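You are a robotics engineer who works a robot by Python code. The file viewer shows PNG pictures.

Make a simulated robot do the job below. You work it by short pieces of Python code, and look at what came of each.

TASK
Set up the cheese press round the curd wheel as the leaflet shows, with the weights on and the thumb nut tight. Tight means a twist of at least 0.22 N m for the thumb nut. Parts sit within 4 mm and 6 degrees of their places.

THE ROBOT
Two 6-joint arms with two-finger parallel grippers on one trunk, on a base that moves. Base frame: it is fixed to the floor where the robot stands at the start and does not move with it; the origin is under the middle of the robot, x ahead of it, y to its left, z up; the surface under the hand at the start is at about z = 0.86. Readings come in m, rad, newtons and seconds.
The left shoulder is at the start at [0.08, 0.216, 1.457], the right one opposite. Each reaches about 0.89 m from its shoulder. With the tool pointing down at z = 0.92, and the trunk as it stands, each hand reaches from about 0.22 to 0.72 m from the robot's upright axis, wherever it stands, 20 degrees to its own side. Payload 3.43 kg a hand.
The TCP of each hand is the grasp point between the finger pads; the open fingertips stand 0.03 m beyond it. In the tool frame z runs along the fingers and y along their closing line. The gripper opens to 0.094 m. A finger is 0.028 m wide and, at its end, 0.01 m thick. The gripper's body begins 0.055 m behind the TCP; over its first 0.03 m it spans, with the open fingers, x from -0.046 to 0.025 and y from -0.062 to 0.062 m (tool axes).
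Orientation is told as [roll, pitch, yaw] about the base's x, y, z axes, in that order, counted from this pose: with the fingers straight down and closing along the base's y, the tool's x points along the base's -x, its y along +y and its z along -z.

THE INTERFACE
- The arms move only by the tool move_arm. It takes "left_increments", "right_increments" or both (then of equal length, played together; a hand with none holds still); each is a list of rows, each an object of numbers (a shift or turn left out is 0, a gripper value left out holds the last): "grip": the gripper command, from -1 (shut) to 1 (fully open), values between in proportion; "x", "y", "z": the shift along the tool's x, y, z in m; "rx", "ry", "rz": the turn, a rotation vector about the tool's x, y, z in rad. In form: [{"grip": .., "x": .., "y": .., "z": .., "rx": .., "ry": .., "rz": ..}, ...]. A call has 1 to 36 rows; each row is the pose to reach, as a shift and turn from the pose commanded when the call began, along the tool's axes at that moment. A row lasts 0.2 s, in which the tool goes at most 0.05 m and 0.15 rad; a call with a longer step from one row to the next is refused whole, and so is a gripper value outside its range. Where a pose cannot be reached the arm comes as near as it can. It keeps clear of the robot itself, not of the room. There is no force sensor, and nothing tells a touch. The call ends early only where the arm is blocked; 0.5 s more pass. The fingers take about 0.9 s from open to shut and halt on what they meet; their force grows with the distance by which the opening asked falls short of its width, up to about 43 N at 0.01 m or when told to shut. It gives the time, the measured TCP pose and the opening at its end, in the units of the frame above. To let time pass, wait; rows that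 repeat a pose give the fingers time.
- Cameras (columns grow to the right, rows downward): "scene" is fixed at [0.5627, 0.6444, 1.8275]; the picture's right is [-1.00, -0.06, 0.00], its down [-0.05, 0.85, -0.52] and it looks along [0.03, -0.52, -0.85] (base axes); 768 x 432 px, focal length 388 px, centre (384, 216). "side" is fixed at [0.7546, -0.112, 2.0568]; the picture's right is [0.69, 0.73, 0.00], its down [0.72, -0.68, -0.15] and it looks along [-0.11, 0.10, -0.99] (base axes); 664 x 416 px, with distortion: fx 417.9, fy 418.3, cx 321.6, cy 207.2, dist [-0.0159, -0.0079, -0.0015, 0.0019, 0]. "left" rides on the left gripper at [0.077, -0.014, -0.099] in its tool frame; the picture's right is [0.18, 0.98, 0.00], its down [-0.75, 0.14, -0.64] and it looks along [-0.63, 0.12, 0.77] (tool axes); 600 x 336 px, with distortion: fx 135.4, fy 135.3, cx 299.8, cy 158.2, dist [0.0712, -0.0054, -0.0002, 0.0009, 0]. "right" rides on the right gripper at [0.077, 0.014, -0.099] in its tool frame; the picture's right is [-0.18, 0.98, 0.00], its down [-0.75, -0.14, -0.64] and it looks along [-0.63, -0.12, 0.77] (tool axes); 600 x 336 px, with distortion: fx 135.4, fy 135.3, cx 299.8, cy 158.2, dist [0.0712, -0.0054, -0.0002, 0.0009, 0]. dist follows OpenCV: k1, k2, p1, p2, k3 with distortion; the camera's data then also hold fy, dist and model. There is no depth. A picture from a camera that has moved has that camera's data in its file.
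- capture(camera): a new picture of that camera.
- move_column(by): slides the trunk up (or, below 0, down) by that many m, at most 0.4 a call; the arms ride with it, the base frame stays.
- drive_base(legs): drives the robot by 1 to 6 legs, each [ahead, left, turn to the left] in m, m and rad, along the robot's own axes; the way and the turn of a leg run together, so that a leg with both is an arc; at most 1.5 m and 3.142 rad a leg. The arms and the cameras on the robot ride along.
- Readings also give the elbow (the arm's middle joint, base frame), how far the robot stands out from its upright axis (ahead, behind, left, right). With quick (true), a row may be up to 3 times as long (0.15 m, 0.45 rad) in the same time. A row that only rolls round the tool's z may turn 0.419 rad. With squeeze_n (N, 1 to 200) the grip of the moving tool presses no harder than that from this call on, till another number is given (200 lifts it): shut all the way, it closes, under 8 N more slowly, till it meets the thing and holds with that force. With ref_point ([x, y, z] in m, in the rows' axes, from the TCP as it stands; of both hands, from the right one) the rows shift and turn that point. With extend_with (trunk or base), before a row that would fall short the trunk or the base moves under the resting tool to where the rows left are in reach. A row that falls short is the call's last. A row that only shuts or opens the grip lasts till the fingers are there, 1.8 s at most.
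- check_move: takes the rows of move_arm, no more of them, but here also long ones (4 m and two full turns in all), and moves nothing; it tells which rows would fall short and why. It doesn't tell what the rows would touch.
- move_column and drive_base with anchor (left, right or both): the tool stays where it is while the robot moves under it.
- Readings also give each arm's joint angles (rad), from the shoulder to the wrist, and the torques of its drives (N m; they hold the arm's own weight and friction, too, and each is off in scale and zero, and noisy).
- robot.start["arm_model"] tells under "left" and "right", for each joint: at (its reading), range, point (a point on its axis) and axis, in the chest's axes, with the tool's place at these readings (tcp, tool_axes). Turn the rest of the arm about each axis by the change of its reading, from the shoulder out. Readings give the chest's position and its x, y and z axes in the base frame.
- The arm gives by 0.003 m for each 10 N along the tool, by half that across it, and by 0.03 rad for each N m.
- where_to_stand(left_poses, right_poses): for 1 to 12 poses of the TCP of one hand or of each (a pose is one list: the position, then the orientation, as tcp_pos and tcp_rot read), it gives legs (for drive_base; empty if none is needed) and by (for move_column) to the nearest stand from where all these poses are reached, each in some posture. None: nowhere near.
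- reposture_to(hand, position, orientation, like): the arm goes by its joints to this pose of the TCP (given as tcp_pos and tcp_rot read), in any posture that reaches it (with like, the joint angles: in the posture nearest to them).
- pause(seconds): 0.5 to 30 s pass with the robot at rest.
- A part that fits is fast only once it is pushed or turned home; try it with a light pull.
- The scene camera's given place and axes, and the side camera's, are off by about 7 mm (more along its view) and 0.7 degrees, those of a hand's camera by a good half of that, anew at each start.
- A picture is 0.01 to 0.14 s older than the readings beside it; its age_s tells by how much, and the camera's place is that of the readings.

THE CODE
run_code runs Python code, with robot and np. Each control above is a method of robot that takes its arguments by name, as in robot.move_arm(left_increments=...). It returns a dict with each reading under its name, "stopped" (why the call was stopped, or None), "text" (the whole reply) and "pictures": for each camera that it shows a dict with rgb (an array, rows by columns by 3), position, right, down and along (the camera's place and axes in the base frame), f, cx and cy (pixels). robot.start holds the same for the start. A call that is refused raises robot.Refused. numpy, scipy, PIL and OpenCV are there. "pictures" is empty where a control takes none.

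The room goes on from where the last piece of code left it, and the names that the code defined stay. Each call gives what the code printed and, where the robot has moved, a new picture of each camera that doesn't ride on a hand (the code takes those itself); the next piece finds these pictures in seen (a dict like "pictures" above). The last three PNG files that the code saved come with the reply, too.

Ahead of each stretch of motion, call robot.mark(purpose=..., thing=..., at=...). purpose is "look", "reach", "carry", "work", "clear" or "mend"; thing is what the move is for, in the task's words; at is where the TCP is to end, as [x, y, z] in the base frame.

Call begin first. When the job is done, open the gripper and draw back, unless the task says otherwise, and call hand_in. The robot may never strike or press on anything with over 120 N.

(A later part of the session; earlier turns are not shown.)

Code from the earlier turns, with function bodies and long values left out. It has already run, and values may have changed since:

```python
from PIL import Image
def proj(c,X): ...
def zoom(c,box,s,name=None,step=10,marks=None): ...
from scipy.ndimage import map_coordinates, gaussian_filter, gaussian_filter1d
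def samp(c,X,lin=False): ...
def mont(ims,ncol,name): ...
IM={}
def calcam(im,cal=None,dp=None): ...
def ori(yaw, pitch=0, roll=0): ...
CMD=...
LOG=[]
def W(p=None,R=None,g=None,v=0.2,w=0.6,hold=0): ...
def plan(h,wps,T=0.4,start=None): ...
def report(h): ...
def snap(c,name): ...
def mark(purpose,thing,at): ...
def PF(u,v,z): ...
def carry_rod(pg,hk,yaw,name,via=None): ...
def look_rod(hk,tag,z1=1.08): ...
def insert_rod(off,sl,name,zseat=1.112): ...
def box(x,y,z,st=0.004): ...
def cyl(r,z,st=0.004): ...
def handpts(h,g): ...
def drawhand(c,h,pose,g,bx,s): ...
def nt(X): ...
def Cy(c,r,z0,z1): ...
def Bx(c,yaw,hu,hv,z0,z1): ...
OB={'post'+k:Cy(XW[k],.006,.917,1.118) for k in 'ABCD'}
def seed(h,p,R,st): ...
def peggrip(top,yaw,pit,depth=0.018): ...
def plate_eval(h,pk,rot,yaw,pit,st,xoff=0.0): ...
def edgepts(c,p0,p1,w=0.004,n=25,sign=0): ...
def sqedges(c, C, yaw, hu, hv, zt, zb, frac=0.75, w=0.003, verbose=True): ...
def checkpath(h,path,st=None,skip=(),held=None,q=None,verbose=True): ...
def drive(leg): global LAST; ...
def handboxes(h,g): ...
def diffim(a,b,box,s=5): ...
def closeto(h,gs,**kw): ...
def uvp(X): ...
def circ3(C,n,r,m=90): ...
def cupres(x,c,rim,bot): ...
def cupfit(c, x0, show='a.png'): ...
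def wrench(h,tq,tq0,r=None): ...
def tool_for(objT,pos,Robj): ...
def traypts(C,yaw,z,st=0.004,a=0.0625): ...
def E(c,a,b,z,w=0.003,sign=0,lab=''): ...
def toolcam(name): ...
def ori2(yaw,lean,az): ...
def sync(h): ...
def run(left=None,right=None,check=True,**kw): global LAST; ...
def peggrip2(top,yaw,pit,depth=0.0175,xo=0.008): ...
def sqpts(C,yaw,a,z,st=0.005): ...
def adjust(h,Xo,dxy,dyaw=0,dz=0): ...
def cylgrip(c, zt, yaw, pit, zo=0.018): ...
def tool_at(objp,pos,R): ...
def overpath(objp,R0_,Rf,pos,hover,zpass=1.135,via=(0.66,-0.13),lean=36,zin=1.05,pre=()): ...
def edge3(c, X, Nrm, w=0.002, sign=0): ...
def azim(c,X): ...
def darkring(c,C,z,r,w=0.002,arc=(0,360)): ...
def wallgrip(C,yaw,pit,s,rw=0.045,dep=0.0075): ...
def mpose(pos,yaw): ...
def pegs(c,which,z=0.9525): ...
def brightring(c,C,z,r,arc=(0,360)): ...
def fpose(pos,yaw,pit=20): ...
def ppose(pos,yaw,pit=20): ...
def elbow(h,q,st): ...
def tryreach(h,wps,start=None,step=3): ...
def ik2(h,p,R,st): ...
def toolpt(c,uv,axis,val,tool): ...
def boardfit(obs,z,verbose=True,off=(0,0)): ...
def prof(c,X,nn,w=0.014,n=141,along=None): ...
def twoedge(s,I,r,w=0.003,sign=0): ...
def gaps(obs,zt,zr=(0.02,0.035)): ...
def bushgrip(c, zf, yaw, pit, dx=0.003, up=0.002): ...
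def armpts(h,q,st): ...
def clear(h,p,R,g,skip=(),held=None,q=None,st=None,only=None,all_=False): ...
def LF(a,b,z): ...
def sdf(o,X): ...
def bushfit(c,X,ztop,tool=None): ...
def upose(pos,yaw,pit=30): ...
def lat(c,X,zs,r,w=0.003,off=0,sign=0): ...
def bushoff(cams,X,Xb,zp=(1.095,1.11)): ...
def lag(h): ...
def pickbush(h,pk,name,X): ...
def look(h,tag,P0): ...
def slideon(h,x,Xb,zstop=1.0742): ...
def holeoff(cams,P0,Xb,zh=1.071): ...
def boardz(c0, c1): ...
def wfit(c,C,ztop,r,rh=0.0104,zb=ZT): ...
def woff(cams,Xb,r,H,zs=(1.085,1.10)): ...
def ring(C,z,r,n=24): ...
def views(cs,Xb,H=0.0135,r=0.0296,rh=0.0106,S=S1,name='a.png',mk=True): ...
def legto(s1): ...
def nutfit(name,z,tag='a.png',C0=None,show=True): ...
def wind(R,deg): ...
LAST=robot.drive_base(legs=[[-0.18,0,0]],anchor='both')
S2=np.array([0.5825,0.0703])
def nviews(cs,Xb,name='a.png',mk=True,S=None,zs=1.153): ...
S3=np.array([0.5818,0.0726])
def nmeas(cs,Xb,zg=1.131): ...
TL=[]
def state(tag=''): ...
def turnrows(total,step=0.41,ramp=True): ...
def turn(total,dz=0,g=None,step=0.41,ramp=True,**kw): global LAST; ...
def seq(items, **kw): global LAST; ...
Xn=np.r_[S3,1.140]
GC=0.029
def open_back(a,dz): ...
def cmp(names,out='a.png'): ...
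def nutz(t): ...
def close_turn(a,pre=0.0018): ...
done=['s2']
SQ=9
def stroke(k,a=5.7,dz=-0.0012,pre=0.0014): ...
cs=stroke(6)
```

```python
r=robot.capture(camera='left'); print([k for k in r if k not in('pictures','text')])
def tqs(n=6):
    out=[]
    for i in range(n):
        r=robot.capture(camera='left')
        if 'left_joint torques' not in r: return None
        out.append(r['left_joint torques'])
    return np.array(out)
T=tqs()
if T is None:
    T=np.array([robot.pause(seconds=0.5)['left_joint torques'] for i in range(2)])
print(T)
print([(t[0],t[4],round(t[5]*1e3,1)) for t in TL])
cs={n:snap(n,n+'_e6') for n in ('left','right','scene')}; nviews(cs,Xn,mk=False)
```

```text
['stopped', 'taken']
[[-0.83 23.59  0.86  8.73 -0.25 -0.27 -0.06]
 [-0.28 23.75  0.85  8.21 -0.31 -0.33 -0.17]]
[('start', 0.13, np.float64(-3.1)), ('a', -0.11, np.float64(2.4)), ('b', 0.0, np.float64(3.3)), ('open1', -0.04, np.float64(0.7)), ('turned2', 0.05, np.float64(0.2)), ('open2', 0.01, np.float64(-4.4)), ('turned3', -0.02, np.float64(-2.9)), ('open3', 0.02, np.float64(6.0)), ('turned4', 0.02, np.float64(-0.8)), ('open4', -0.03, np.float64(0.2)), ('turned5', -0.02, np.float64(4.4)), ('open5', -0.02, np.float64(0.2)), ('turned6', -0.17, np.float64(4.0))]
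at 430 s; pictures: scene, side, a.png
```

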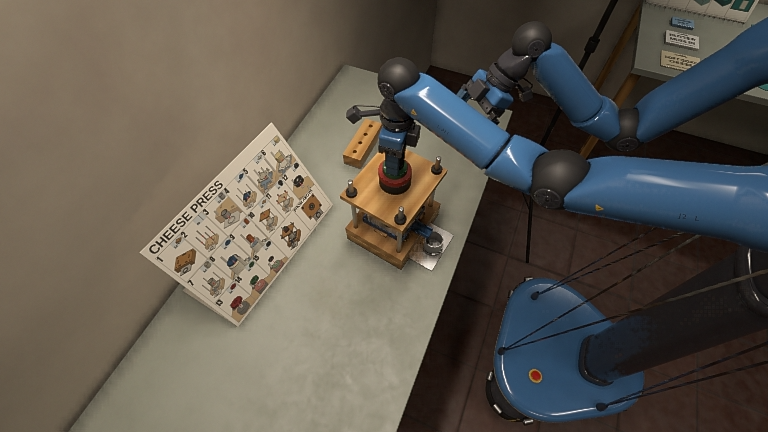

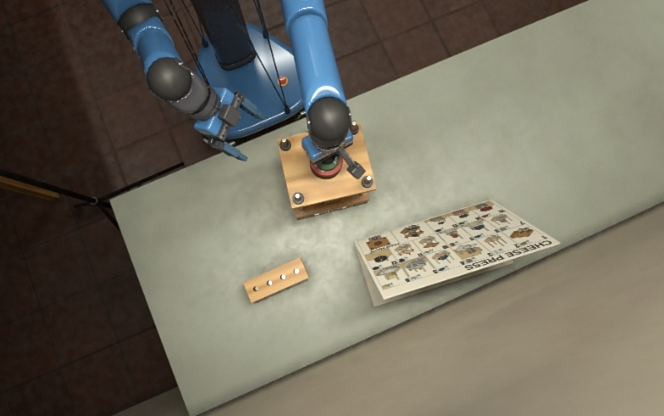

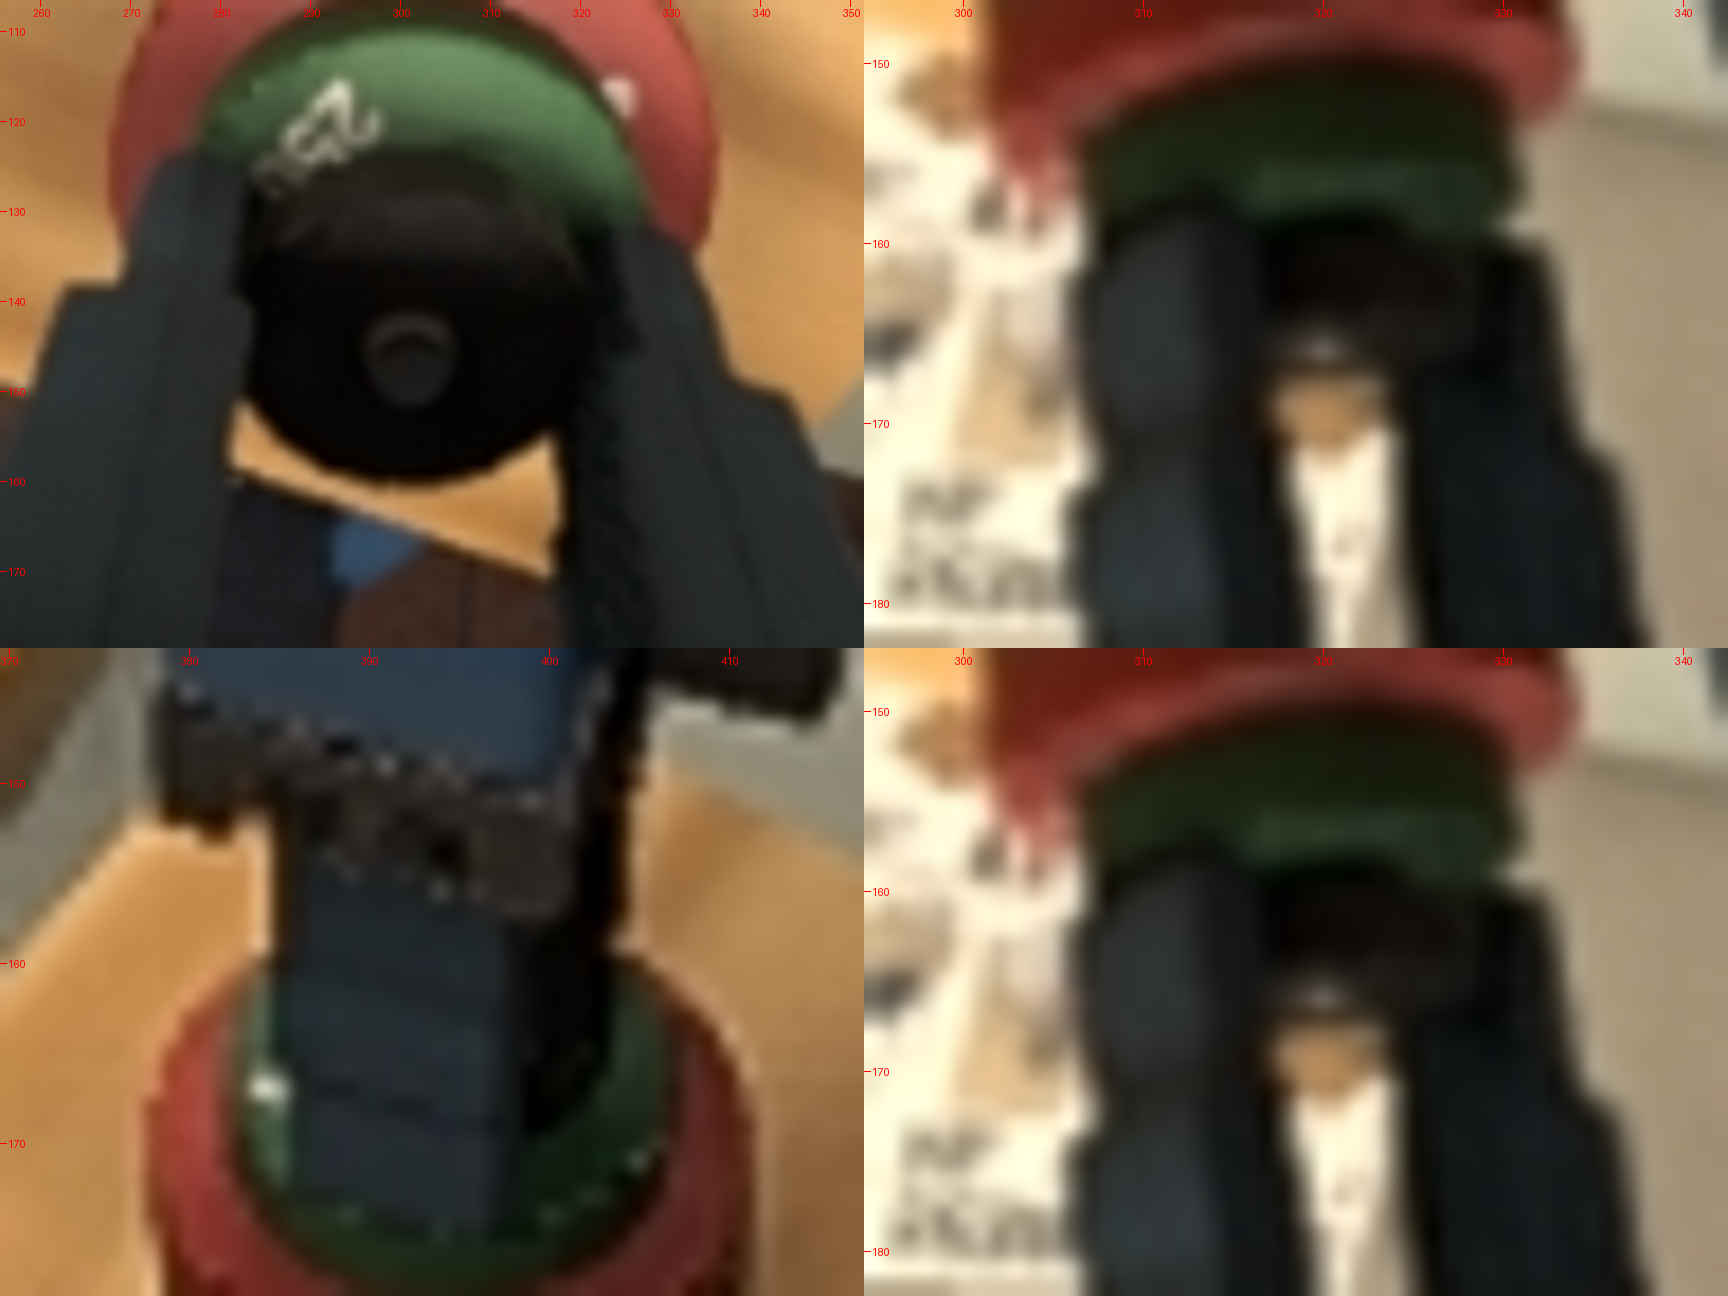

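```python
open_back(3.6,-0.0012); state('open6')
cs={n:snap(n,n+'_s6') for n in ('left','right','scene','side')}
ims=[]
for t in ('t1','s6'):
    c=calcam(IM['right_'+t]); g=(255*np.clip(c['rgb']/255,0,1)**0.5).astype(np.uint8); ims.append(zoom(g,(298,140,340,176),20,marks=proj(c,np.r_[ring(S2,1.133,0.0294),ring(S2,1.133,0.0198),ring(S2,1.145,0.0198)]) if t=='s6' else None))
for t in ('t1','s6'):
    c=calcam(IM['left_'+t]); g=(255*np.clip(c['rgb']/160,0,1)**0.6).astype(np.uint8); ims.append(zoom(g,(260,95,344,167),10))
mont(ims,2,'a.png')
mont([zoom(calcam(IM['side_'+t]),(265,105,390,230),7) for t in ('n4','s6')],2,'b.png')
```

```text
open6 tcp [0.5798 0.072  1.1674] q7 0.759 tq7 0.02 yaw lag mrad -1.3 z lag -1.1 F [-5.8  3.4  0.8] w 0.0521
at 433 s; pictures: scene, side, a.png, b.png
```

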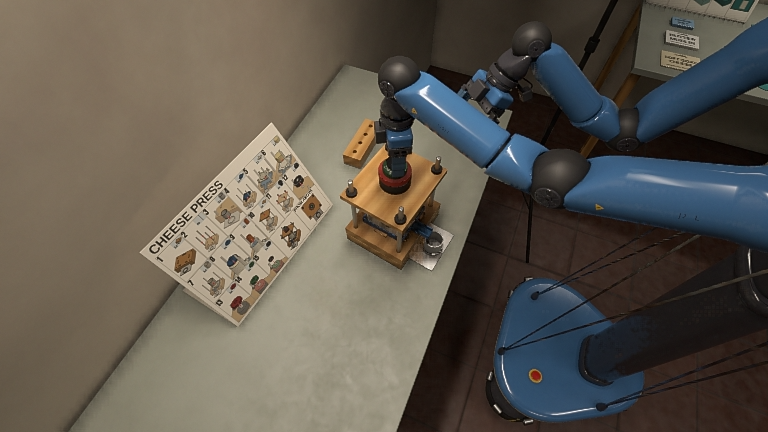

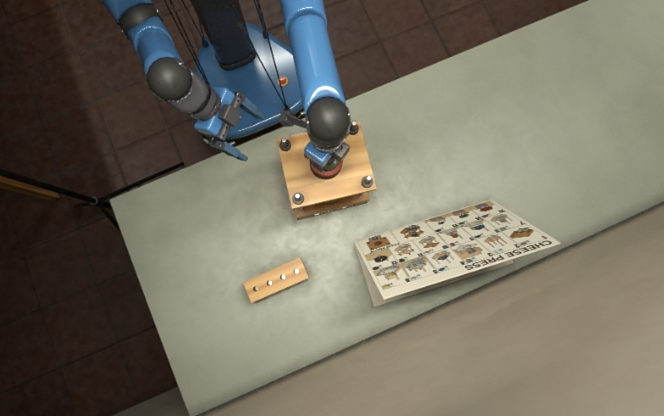

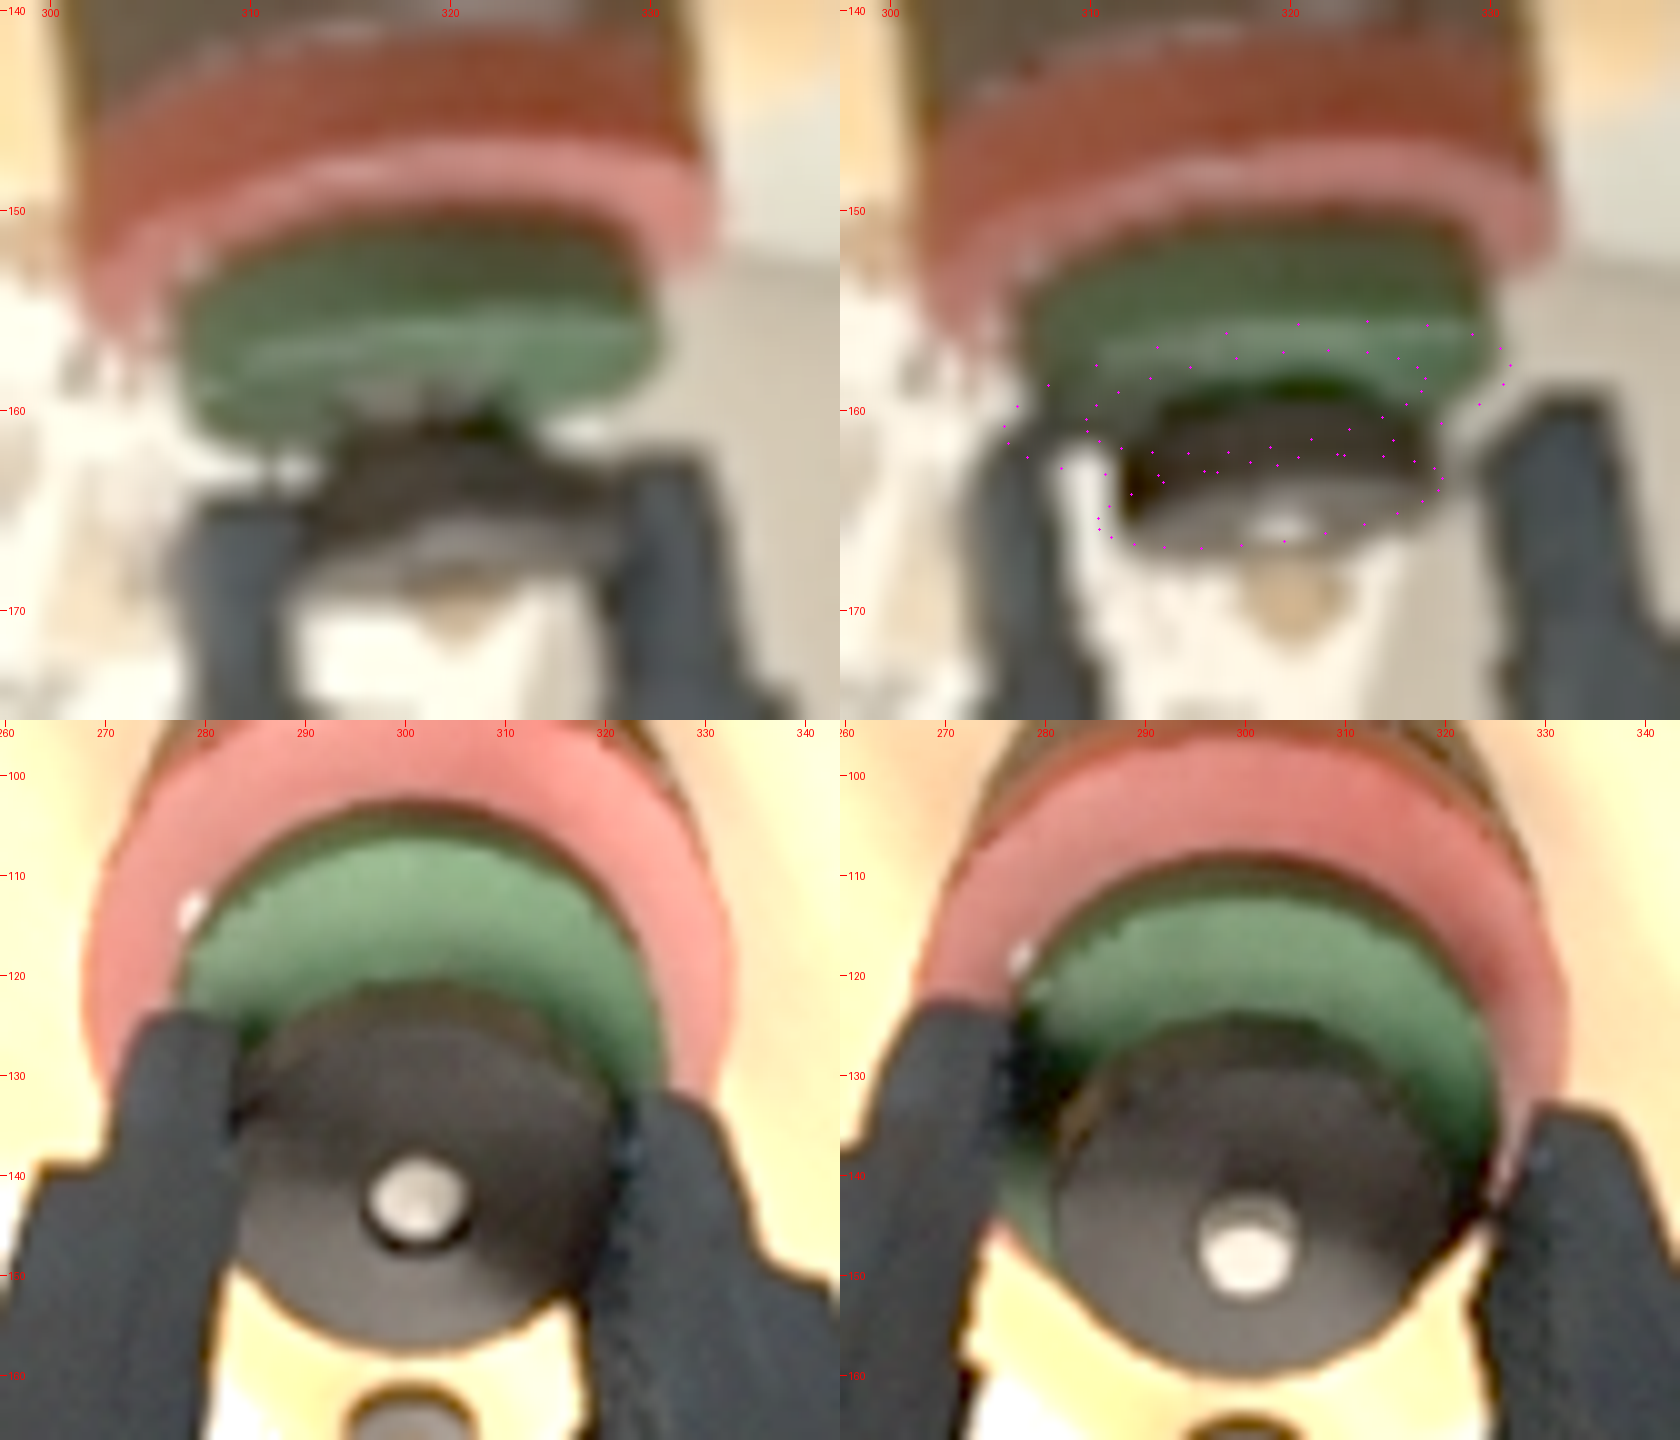

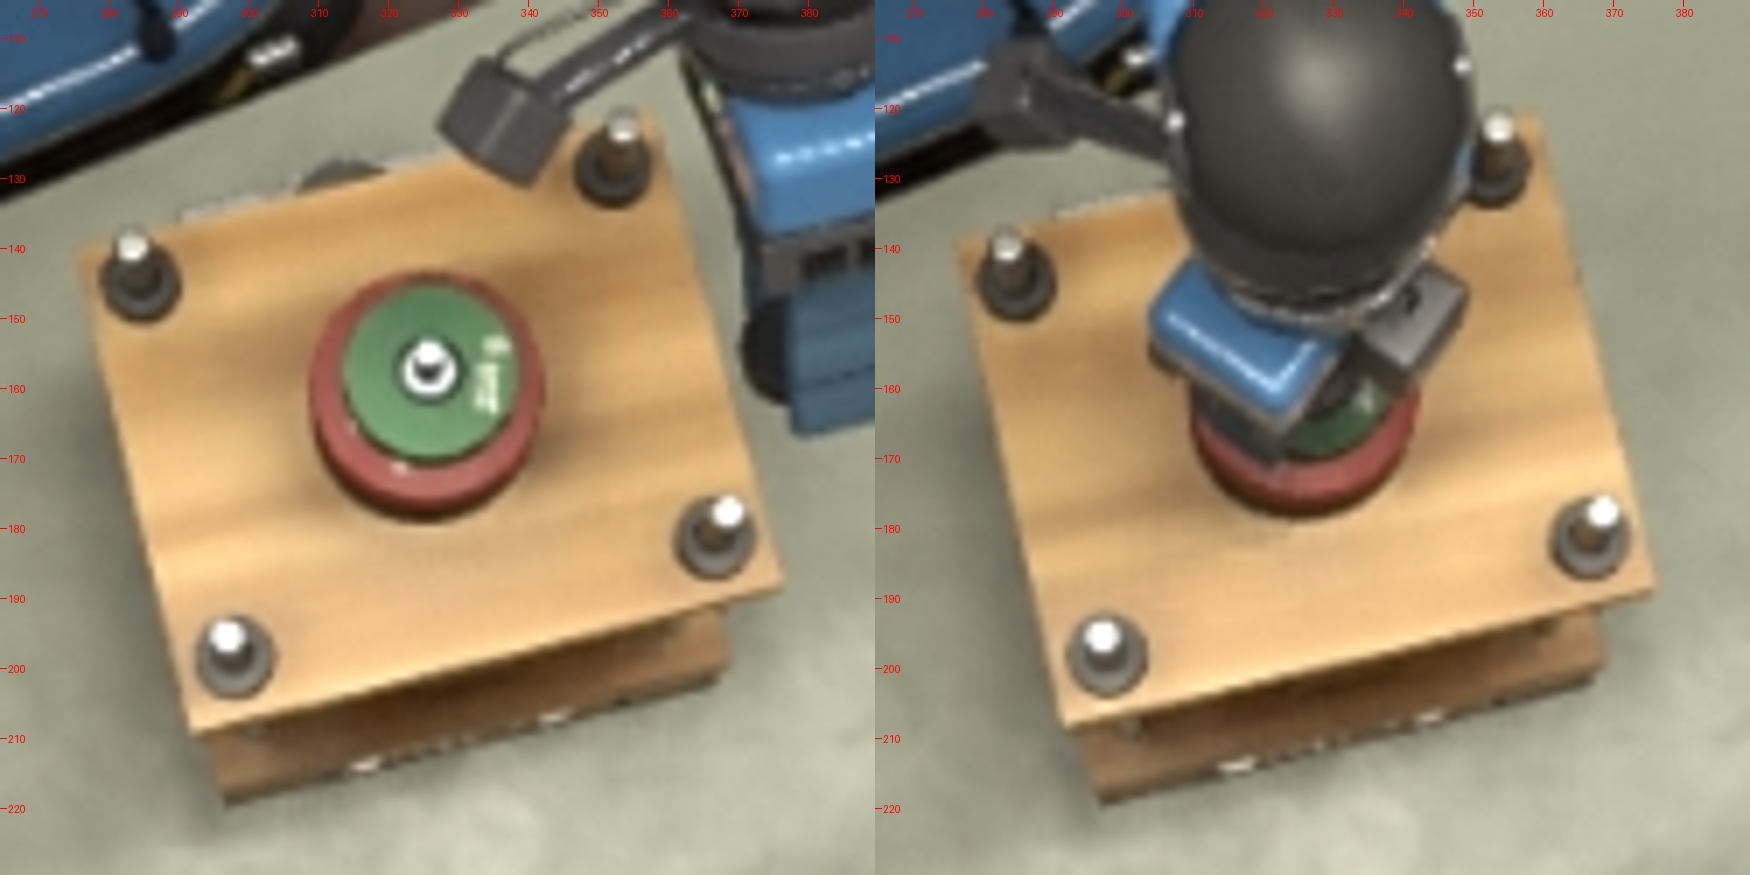

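```python
def tq7(n=2):
    v=[LAST['left_joint torques'][6]]+[robot.pause(seconds=0.5)['left_joint torques'][6] for i in range(n)]
    print('tq7',v,'mean %.2f'%np.mean(v)); return -np.mean(v)
seq([(0,0,GC),(0.14,0.001,GC),(0.3,0.001,GC)],squeeze_n=18); state('f1')
T=-LAST['left_joint torques'][6]
if T>0.1: T=tq7()
snap('left','left_f1');
```

```text
f1 tcp [0.5806 0.0724 1.1669] q7 0.461 tq7 -0.34 yaw lag mrad 2.2 z lag -0.6 F [-8.   4.5  2.8] w 0.0381
tq7 [-0.34, 0.05, 0.04] mean -0.08
at 437 s; pictures: scene, side
```

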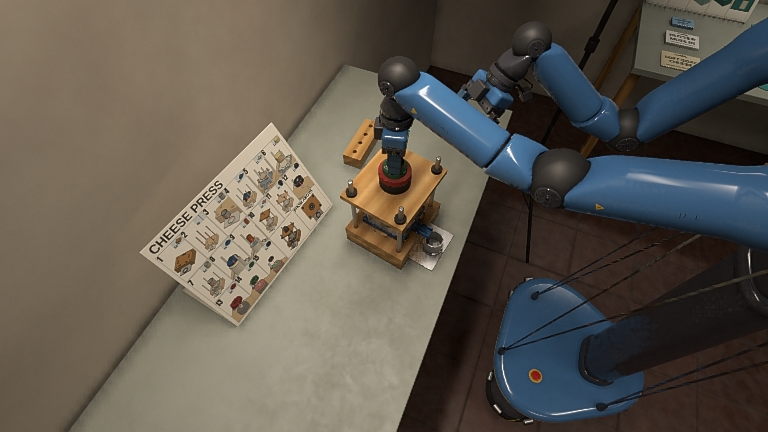

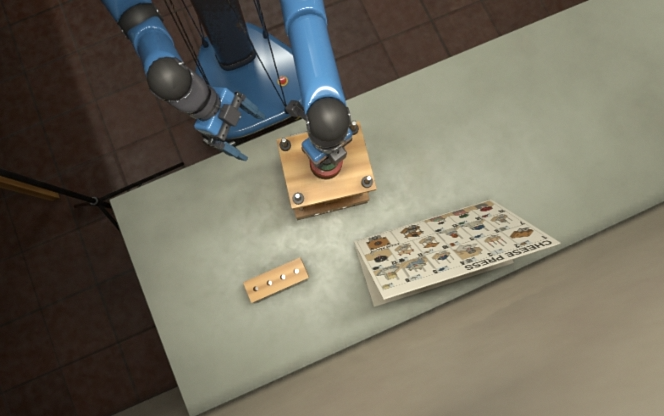

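```python
v=np.array([r['left_joint torques'][6] for h,cmd,r in LOG if 'left_joint torques' in r]); print('tq7 so far: n',len(v),'mean',v.mean().round(3),'sd',v.std().round(3),'min',v.min(),'max',v.max())
seq([(0.13,0,GC),(0.26,0,GC)],squeeze_n=18); state('f2'); print(LAST['t'],LAST['left_joint torques'])
T=tq7(1)
snap('left','left_f2')
ims=[]
for t in ('s6','f1','f2'):
    c=calcam(IM['left_'+t]); g=(255*np.clip(c['rgb']/120,0,1)**0.6).astype(np.uint8); ims.append(zoom(g,(274,112,328,166),11))
mont(ims,3,'a.png')
```

```text
tq7 so far: n 183 mean 0.019 sd 0.045 min -0.11 max 0.15
f2 tcp [0.5802 0.0723 1.1675] q7 0.208 tq7 -0.32 yaw lag mrad 9.5 z lag -0.0 F [-2.7  0.6  2. ] w 0.0391
437.5 [-0.97, 24.08, 1.1, 8.75, 0.14, 0.06, -0.32]
tq7 [-0.32, -0.25] mean -0.29
at 438 s; pictures: scene, side, a.png
```

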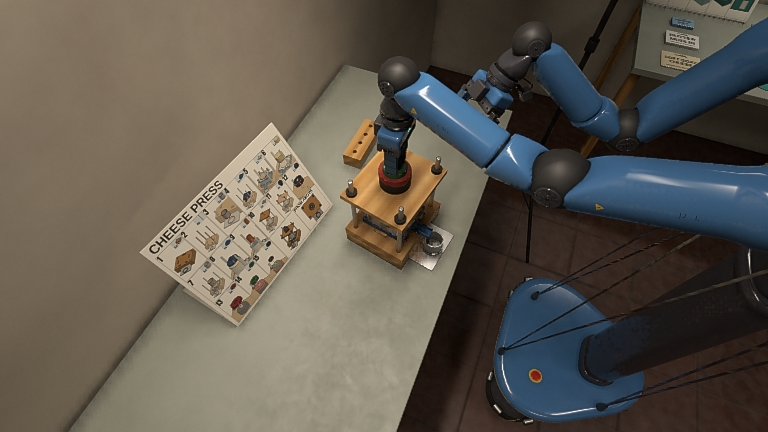

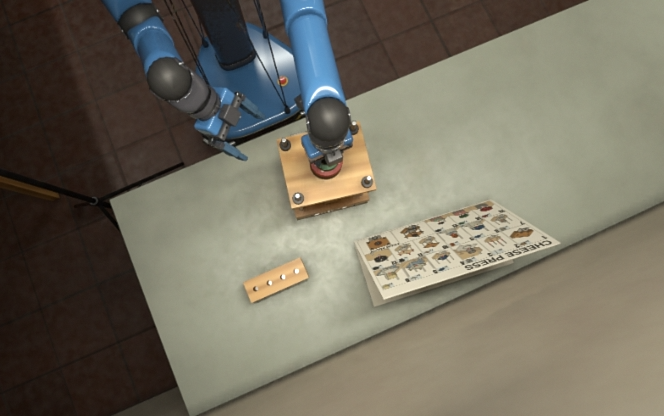

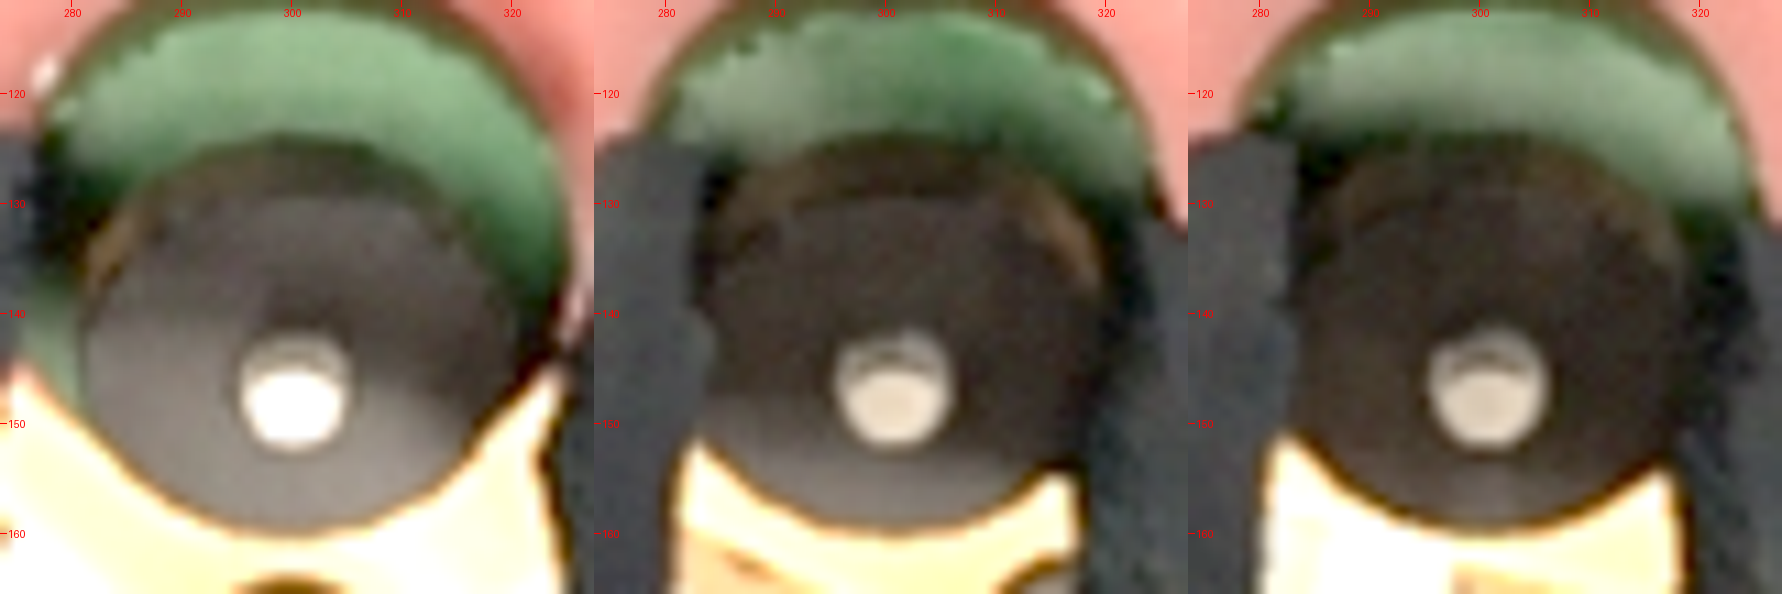

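```python
seq([(0,0,GC),(0.11,0,GC),(0.22,0,GC)],squeeze_n=28); state('f3'); print(LAST['t'],LAST['left_joint torques'])
T=tq7(1)
cs={n:snap(n,n+'_f3') for n in ('left','right','scene','side')}
mont([zoom(calcam(IM['side_'+t]),(265,105,390,230),7) for t in ('n4','f3')],2,'b.png')
```

```text
f3 tcp [0.5807 0.0732 1.1671] q7 -0.019 tq7 -0.03 yaw lag mrad 3.7 z lag -0.4 F [-2.   0.8 -0.3] w 0.0383
439.1 [-1.06, 25.41, 0.88, 9.44, -0.31, 0.0, -0.03]
tq7 [-0.03, -0.04] mean -0.04
at 440 s; pictures: scene, side, b.png
```

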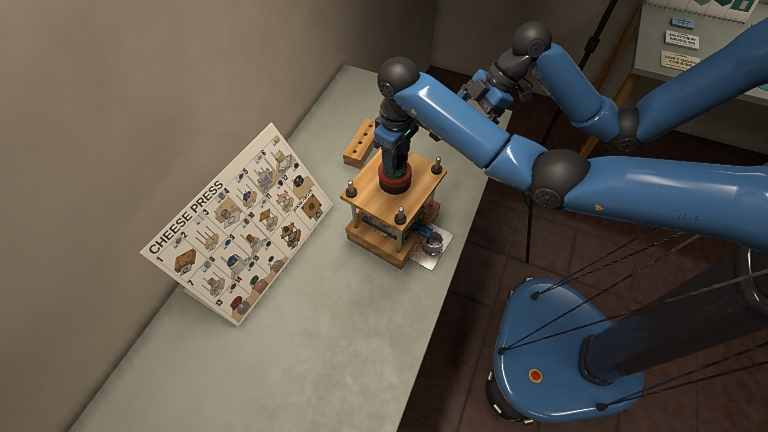

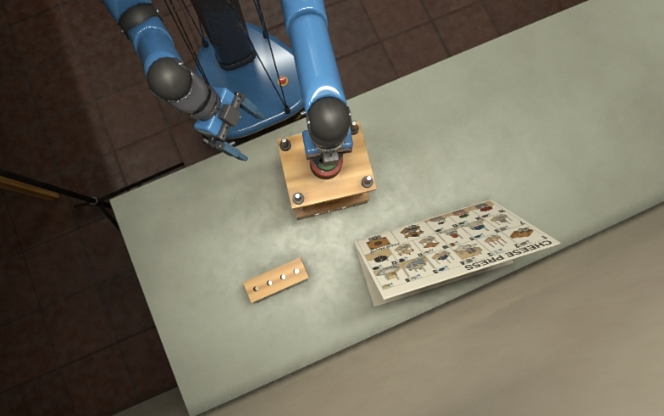

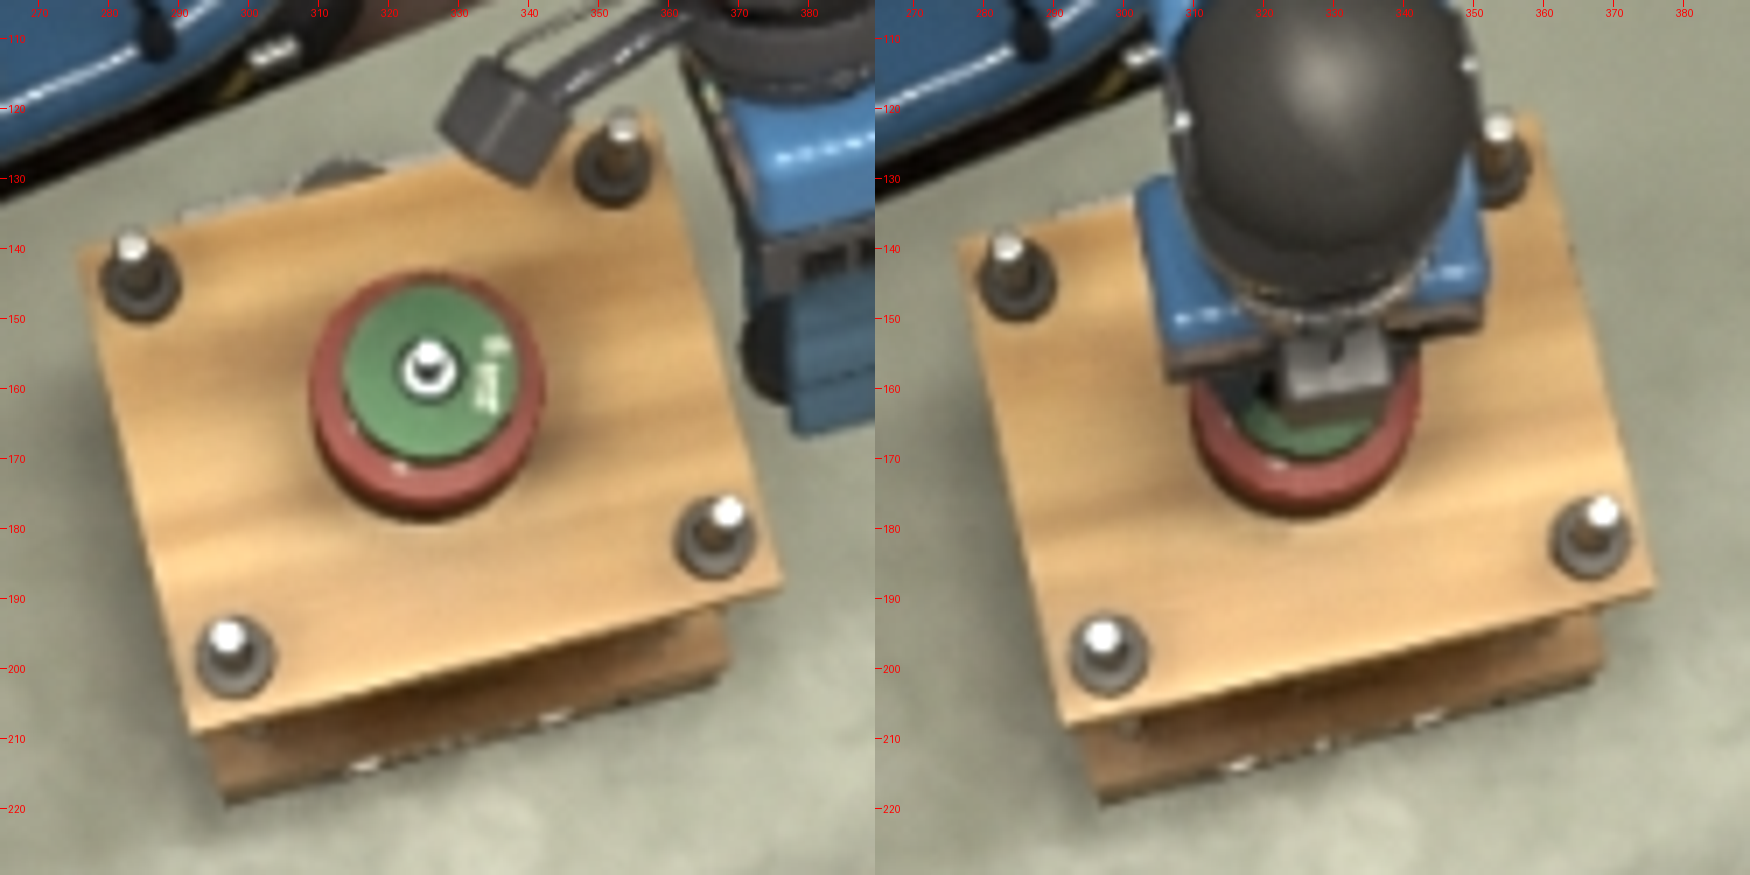

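```python
seq([(0.06,0,GC)],squeeze_n=28); state('f4'); T=tq7(2)
```

```text
f4 tcp [0.5809 0.0726 1.1678] q7 -0.066 tq7 -0.51 yaw lag mrad 17.2 z lag 0.3 F [-8.5  4.1  1.8] w 0.0381
tq7 [-0.51, -0.41, -0.39] mean -0.44
at 441 s; pictures: scene, side
```

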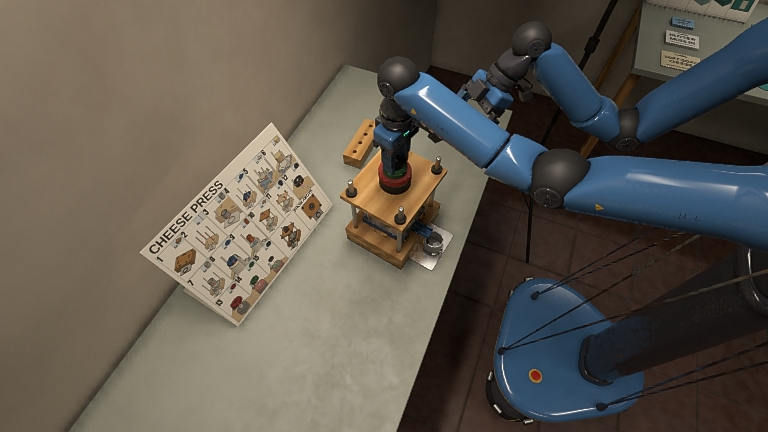

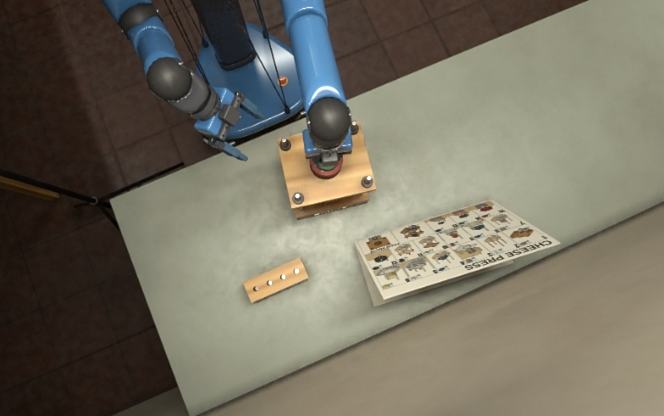

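```python
OB['nut']=Cy(S3,0.02,1.133,1.146)
pc,Rc,_=CMD['left']; tl=np.array([0.405,0.235,1.17])
wl=[W(pc,g=0.066,hold=0.4),W(pc,hold=0.6),W(pc+[0,0,0.036],g=0.075,v=0.1),W((0.53,0.11,1.21),ori(-35,14),g=0.085,v=0.15),W(tl,ori(-38,33),g=0.092,v=0.2)]
pl=plan('left',wl); checkpath('left',pl,skip=('nut',))
prr,Rrr,_=CMD['right']; tr=np.array([0.35,-0.075,1.16])
wr=[W(prr,hold=1.4),W(tr,Rrr,v=0.08)]
pr_=plan('right',wr); checkpath('right',pr_)
mark('clear','thumb nut',tl)
run(left=pl,right=pr_)
cs={n:snap(n,n+'_end') for n in ('left','right','scene','side')}
mont([zoom(cs['left'],(190,0,430,200),4,step=0).rotate(180),zoom(cs['right'],(200,0,440,200),4,step=0).rotate(180)],2,'a.png')
mont([zoom(cs['scene'],(330,130,470,280),6,step=0),zoom(cs['side'],(260,95,400,245),6,step=0)],2,'b.png')
```

```text
left 16 rows; ik margin -0.00 at 10; green 4@0 spindle 8@0 stud 12@0 red 18@0 black 36@0 postD 56@10 postC 62@3
right 15 rows; ik margin 0.18 at 14; postC 66@0 u3 91@0 board 91@0 red 130@0 postB 133@0 green 134@0 black 137@0
left t=445.0 tcp [0.4059 0.2359 1.1716] err mm [0.9 0.9 1.6] mrad [-0.  -1.5 -0. ] w 0.0922 tq [-1.85, 10.99, 0.81, 7.47, 0.05, 0.92, 0.12] chest z 1.5022
right t=445.0 tcp [ 0.3519 -0.076   1.158 ] err mm [ 1.9 -1.  -2. ] mrad [0.3 0.9 1.2] w 0.0918 tq [-0.07, 12.84, -2.0, 6.08, 0.33, 0.54, -0.01] chest z 1.5022
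at 445 s; pictures: scene, side, a.png, b.png
```

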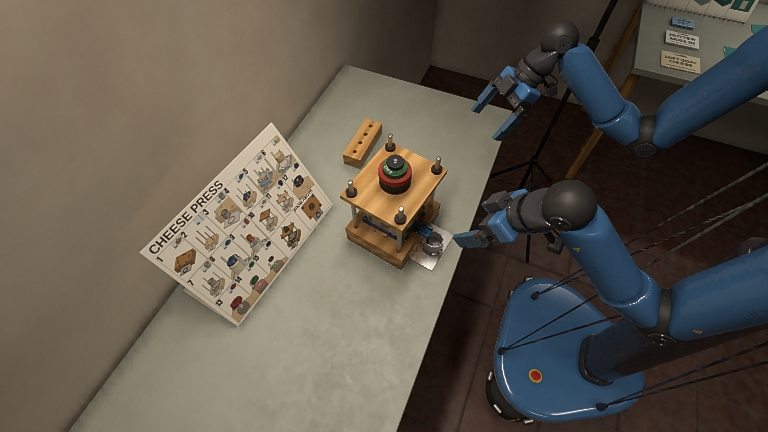

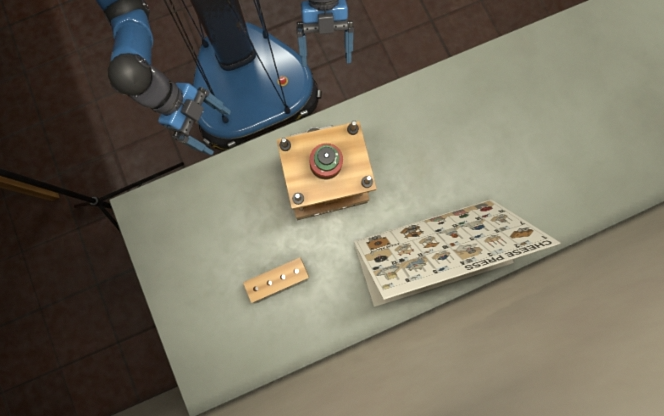

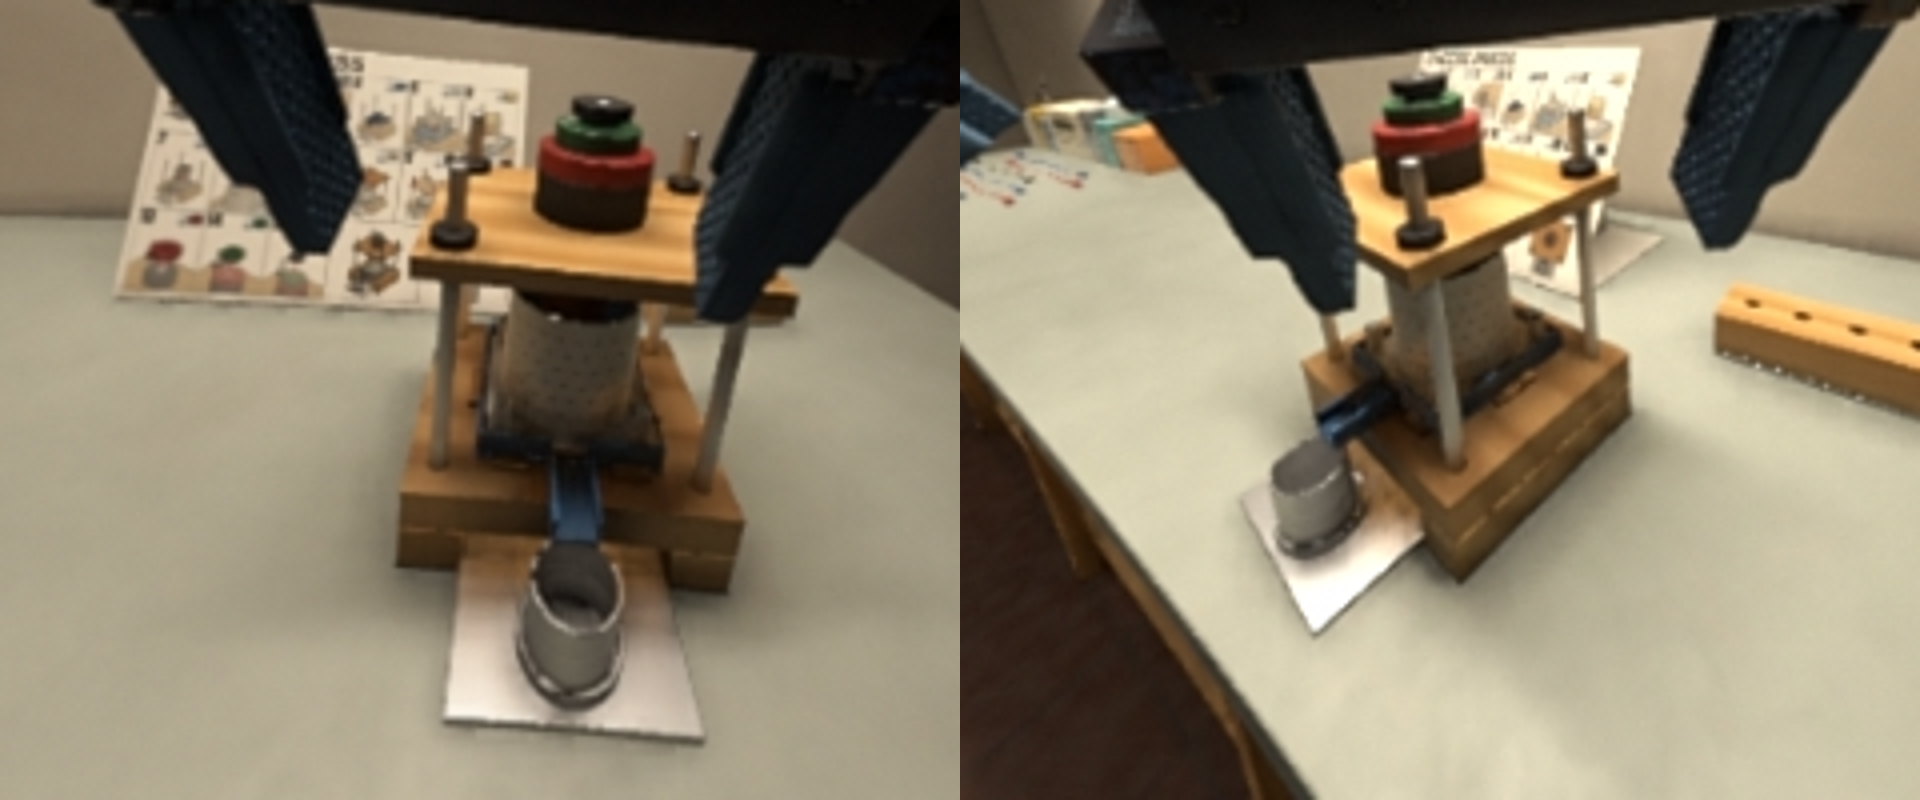

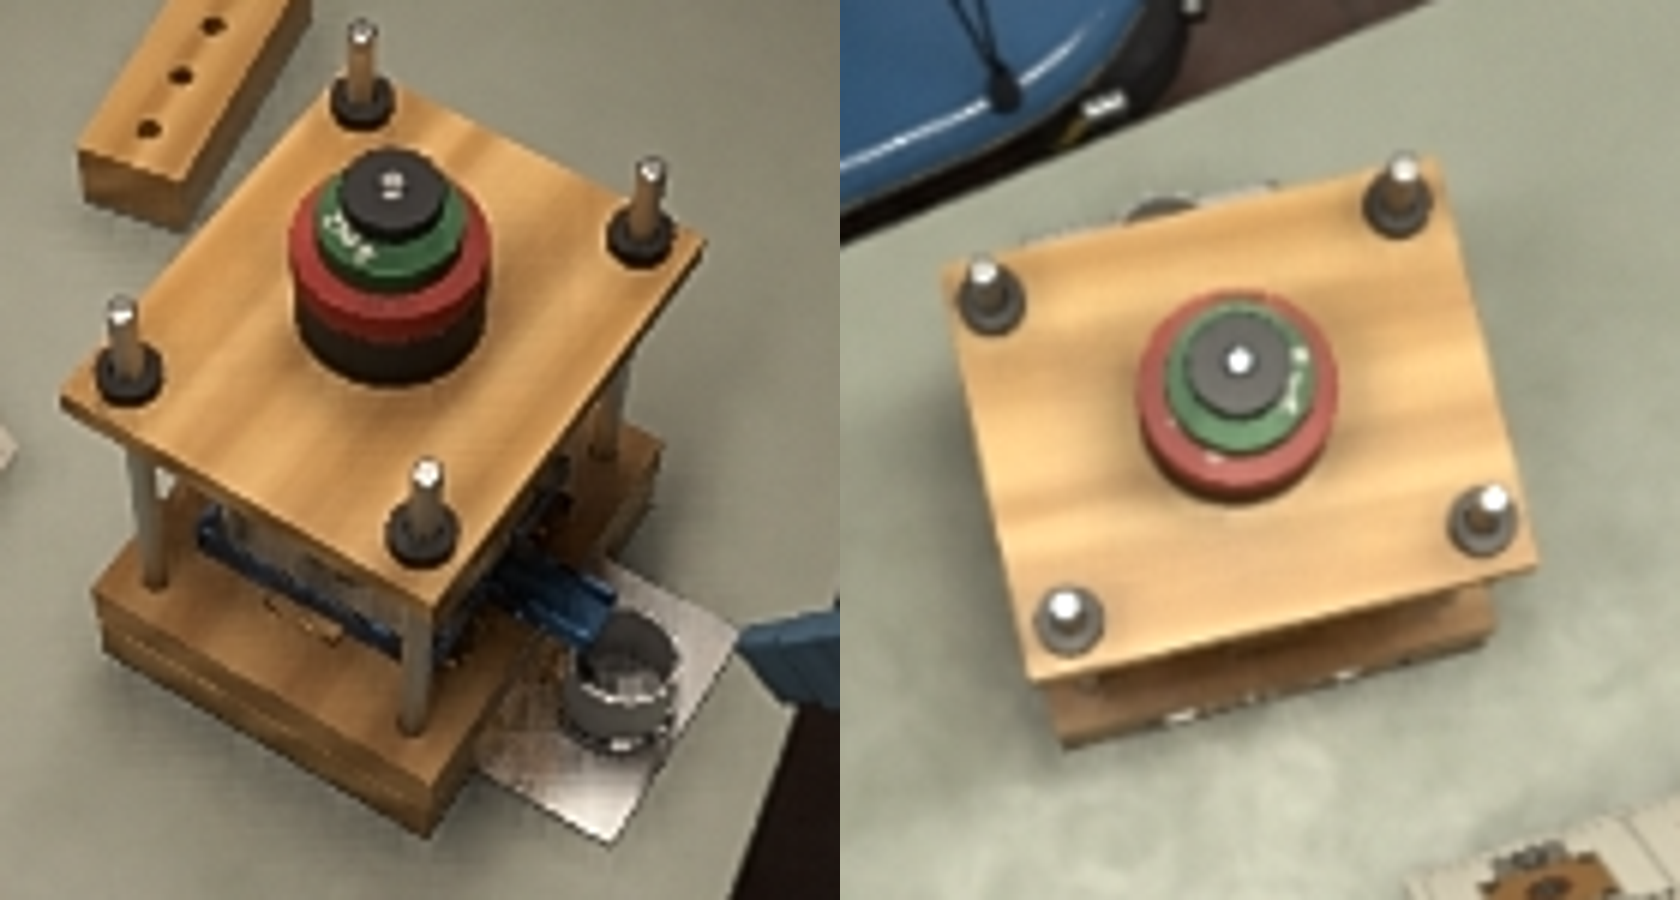

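```python
ims=[]; Sc=np.array([0.5812,0.0718])
for n in ('left','right'):
    c=cs[n]; az=azim(c,np.r_[Sc,1.13]); f=np.array([np.cos(np.radians(az)),np.sin(np.radians(az)),0]); sd=np.cross([0,0,1.],f)
    uv=proj(c,[*Sc,1.13]); g=(255*np.clip(c['rgb']/220,0,1)**0.55).astype(np.uint8)
    ims.append(zoom(g,(round(uv[0])-20,round(uv[1])-16,round(uv[0])+20,round(uv[1])+16),22,step=0).rotate(180))
    def edge(r,arc,z0,z1):
        t=np.radians(np.linspace(*arc,15)); zs=np.linspace(z0,z1,121)
        X=np.stack([np.c_[Sc[0]+r*np.cos(t),Sc[1]+r*np.sin(t),np.full(15,z)] for z in zs]); I=samp(c,X).mean(1); g=np.linalg.norm(gaussian_filter1d(I,4,axis=0,order=1),axis=1)
        pk=[(round(zs[i],4),round(g[i],2)) for i in range(1,120) if g[i]>g[i-1] and g[i]>=g[i+1] and g[i]>0.2*g.max()]; return [(float(a),float(b)) for a,b in pk]
    print(n,'green near',edge(0.0294,(az-35,az+35),1.112,1.142)); print(n,'nut near',edge(0.0195,(az-35,az+35),1.126,1.156)); print(n,'nut far',edge(0.0195,(az+130,az+160),1.138,1.158))
c=cs['scene']; g=(255*np.clip(c['rgb']/220,0,1)**0.55).astype(np.uint8); ims.append(zoom(g,(375,146,415,178),22,step=0,marks=proj(c,np.r_[ring(Sc,1.133,0.0294),ring(Sc,1.133,0.0198),ring(Sc,1.145,0.0198)])))
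a=calcam(IM['side0'])['rgb'].astype(float); b=cs['side']['rgb'].astype(float)
ims.append(Image.fromarray(((a+b)/2).astype(np.uint8)).resize((880,551)))
mont(ims,2,'a.png')
```

```text
left green near [(1.1145, 5.69), (1.1195, 6.64), (1.132, 5.15), (1.1375, 2.97)]
left nut near [(1.1295, 4.96), (1.1355, 4.88), (1.1488, 7.09), (1.155, 1.91)]
left nut far [(1.1423, 3.7), (1.1492, 3.82)]
right green near [(1.1138, 6.87), (1.1185, 8.83), (1.1305, 6.12), (1.1355, 4.48)]
right nut near [(1.1285, 5.45), (1.1337, 6.15), (1.1475, 10.25)]
right nut far [(1.1438, 6.19), (1.148, 7.08), (1.1542, 3.18)]
at 445 s; pictures: a.png
```

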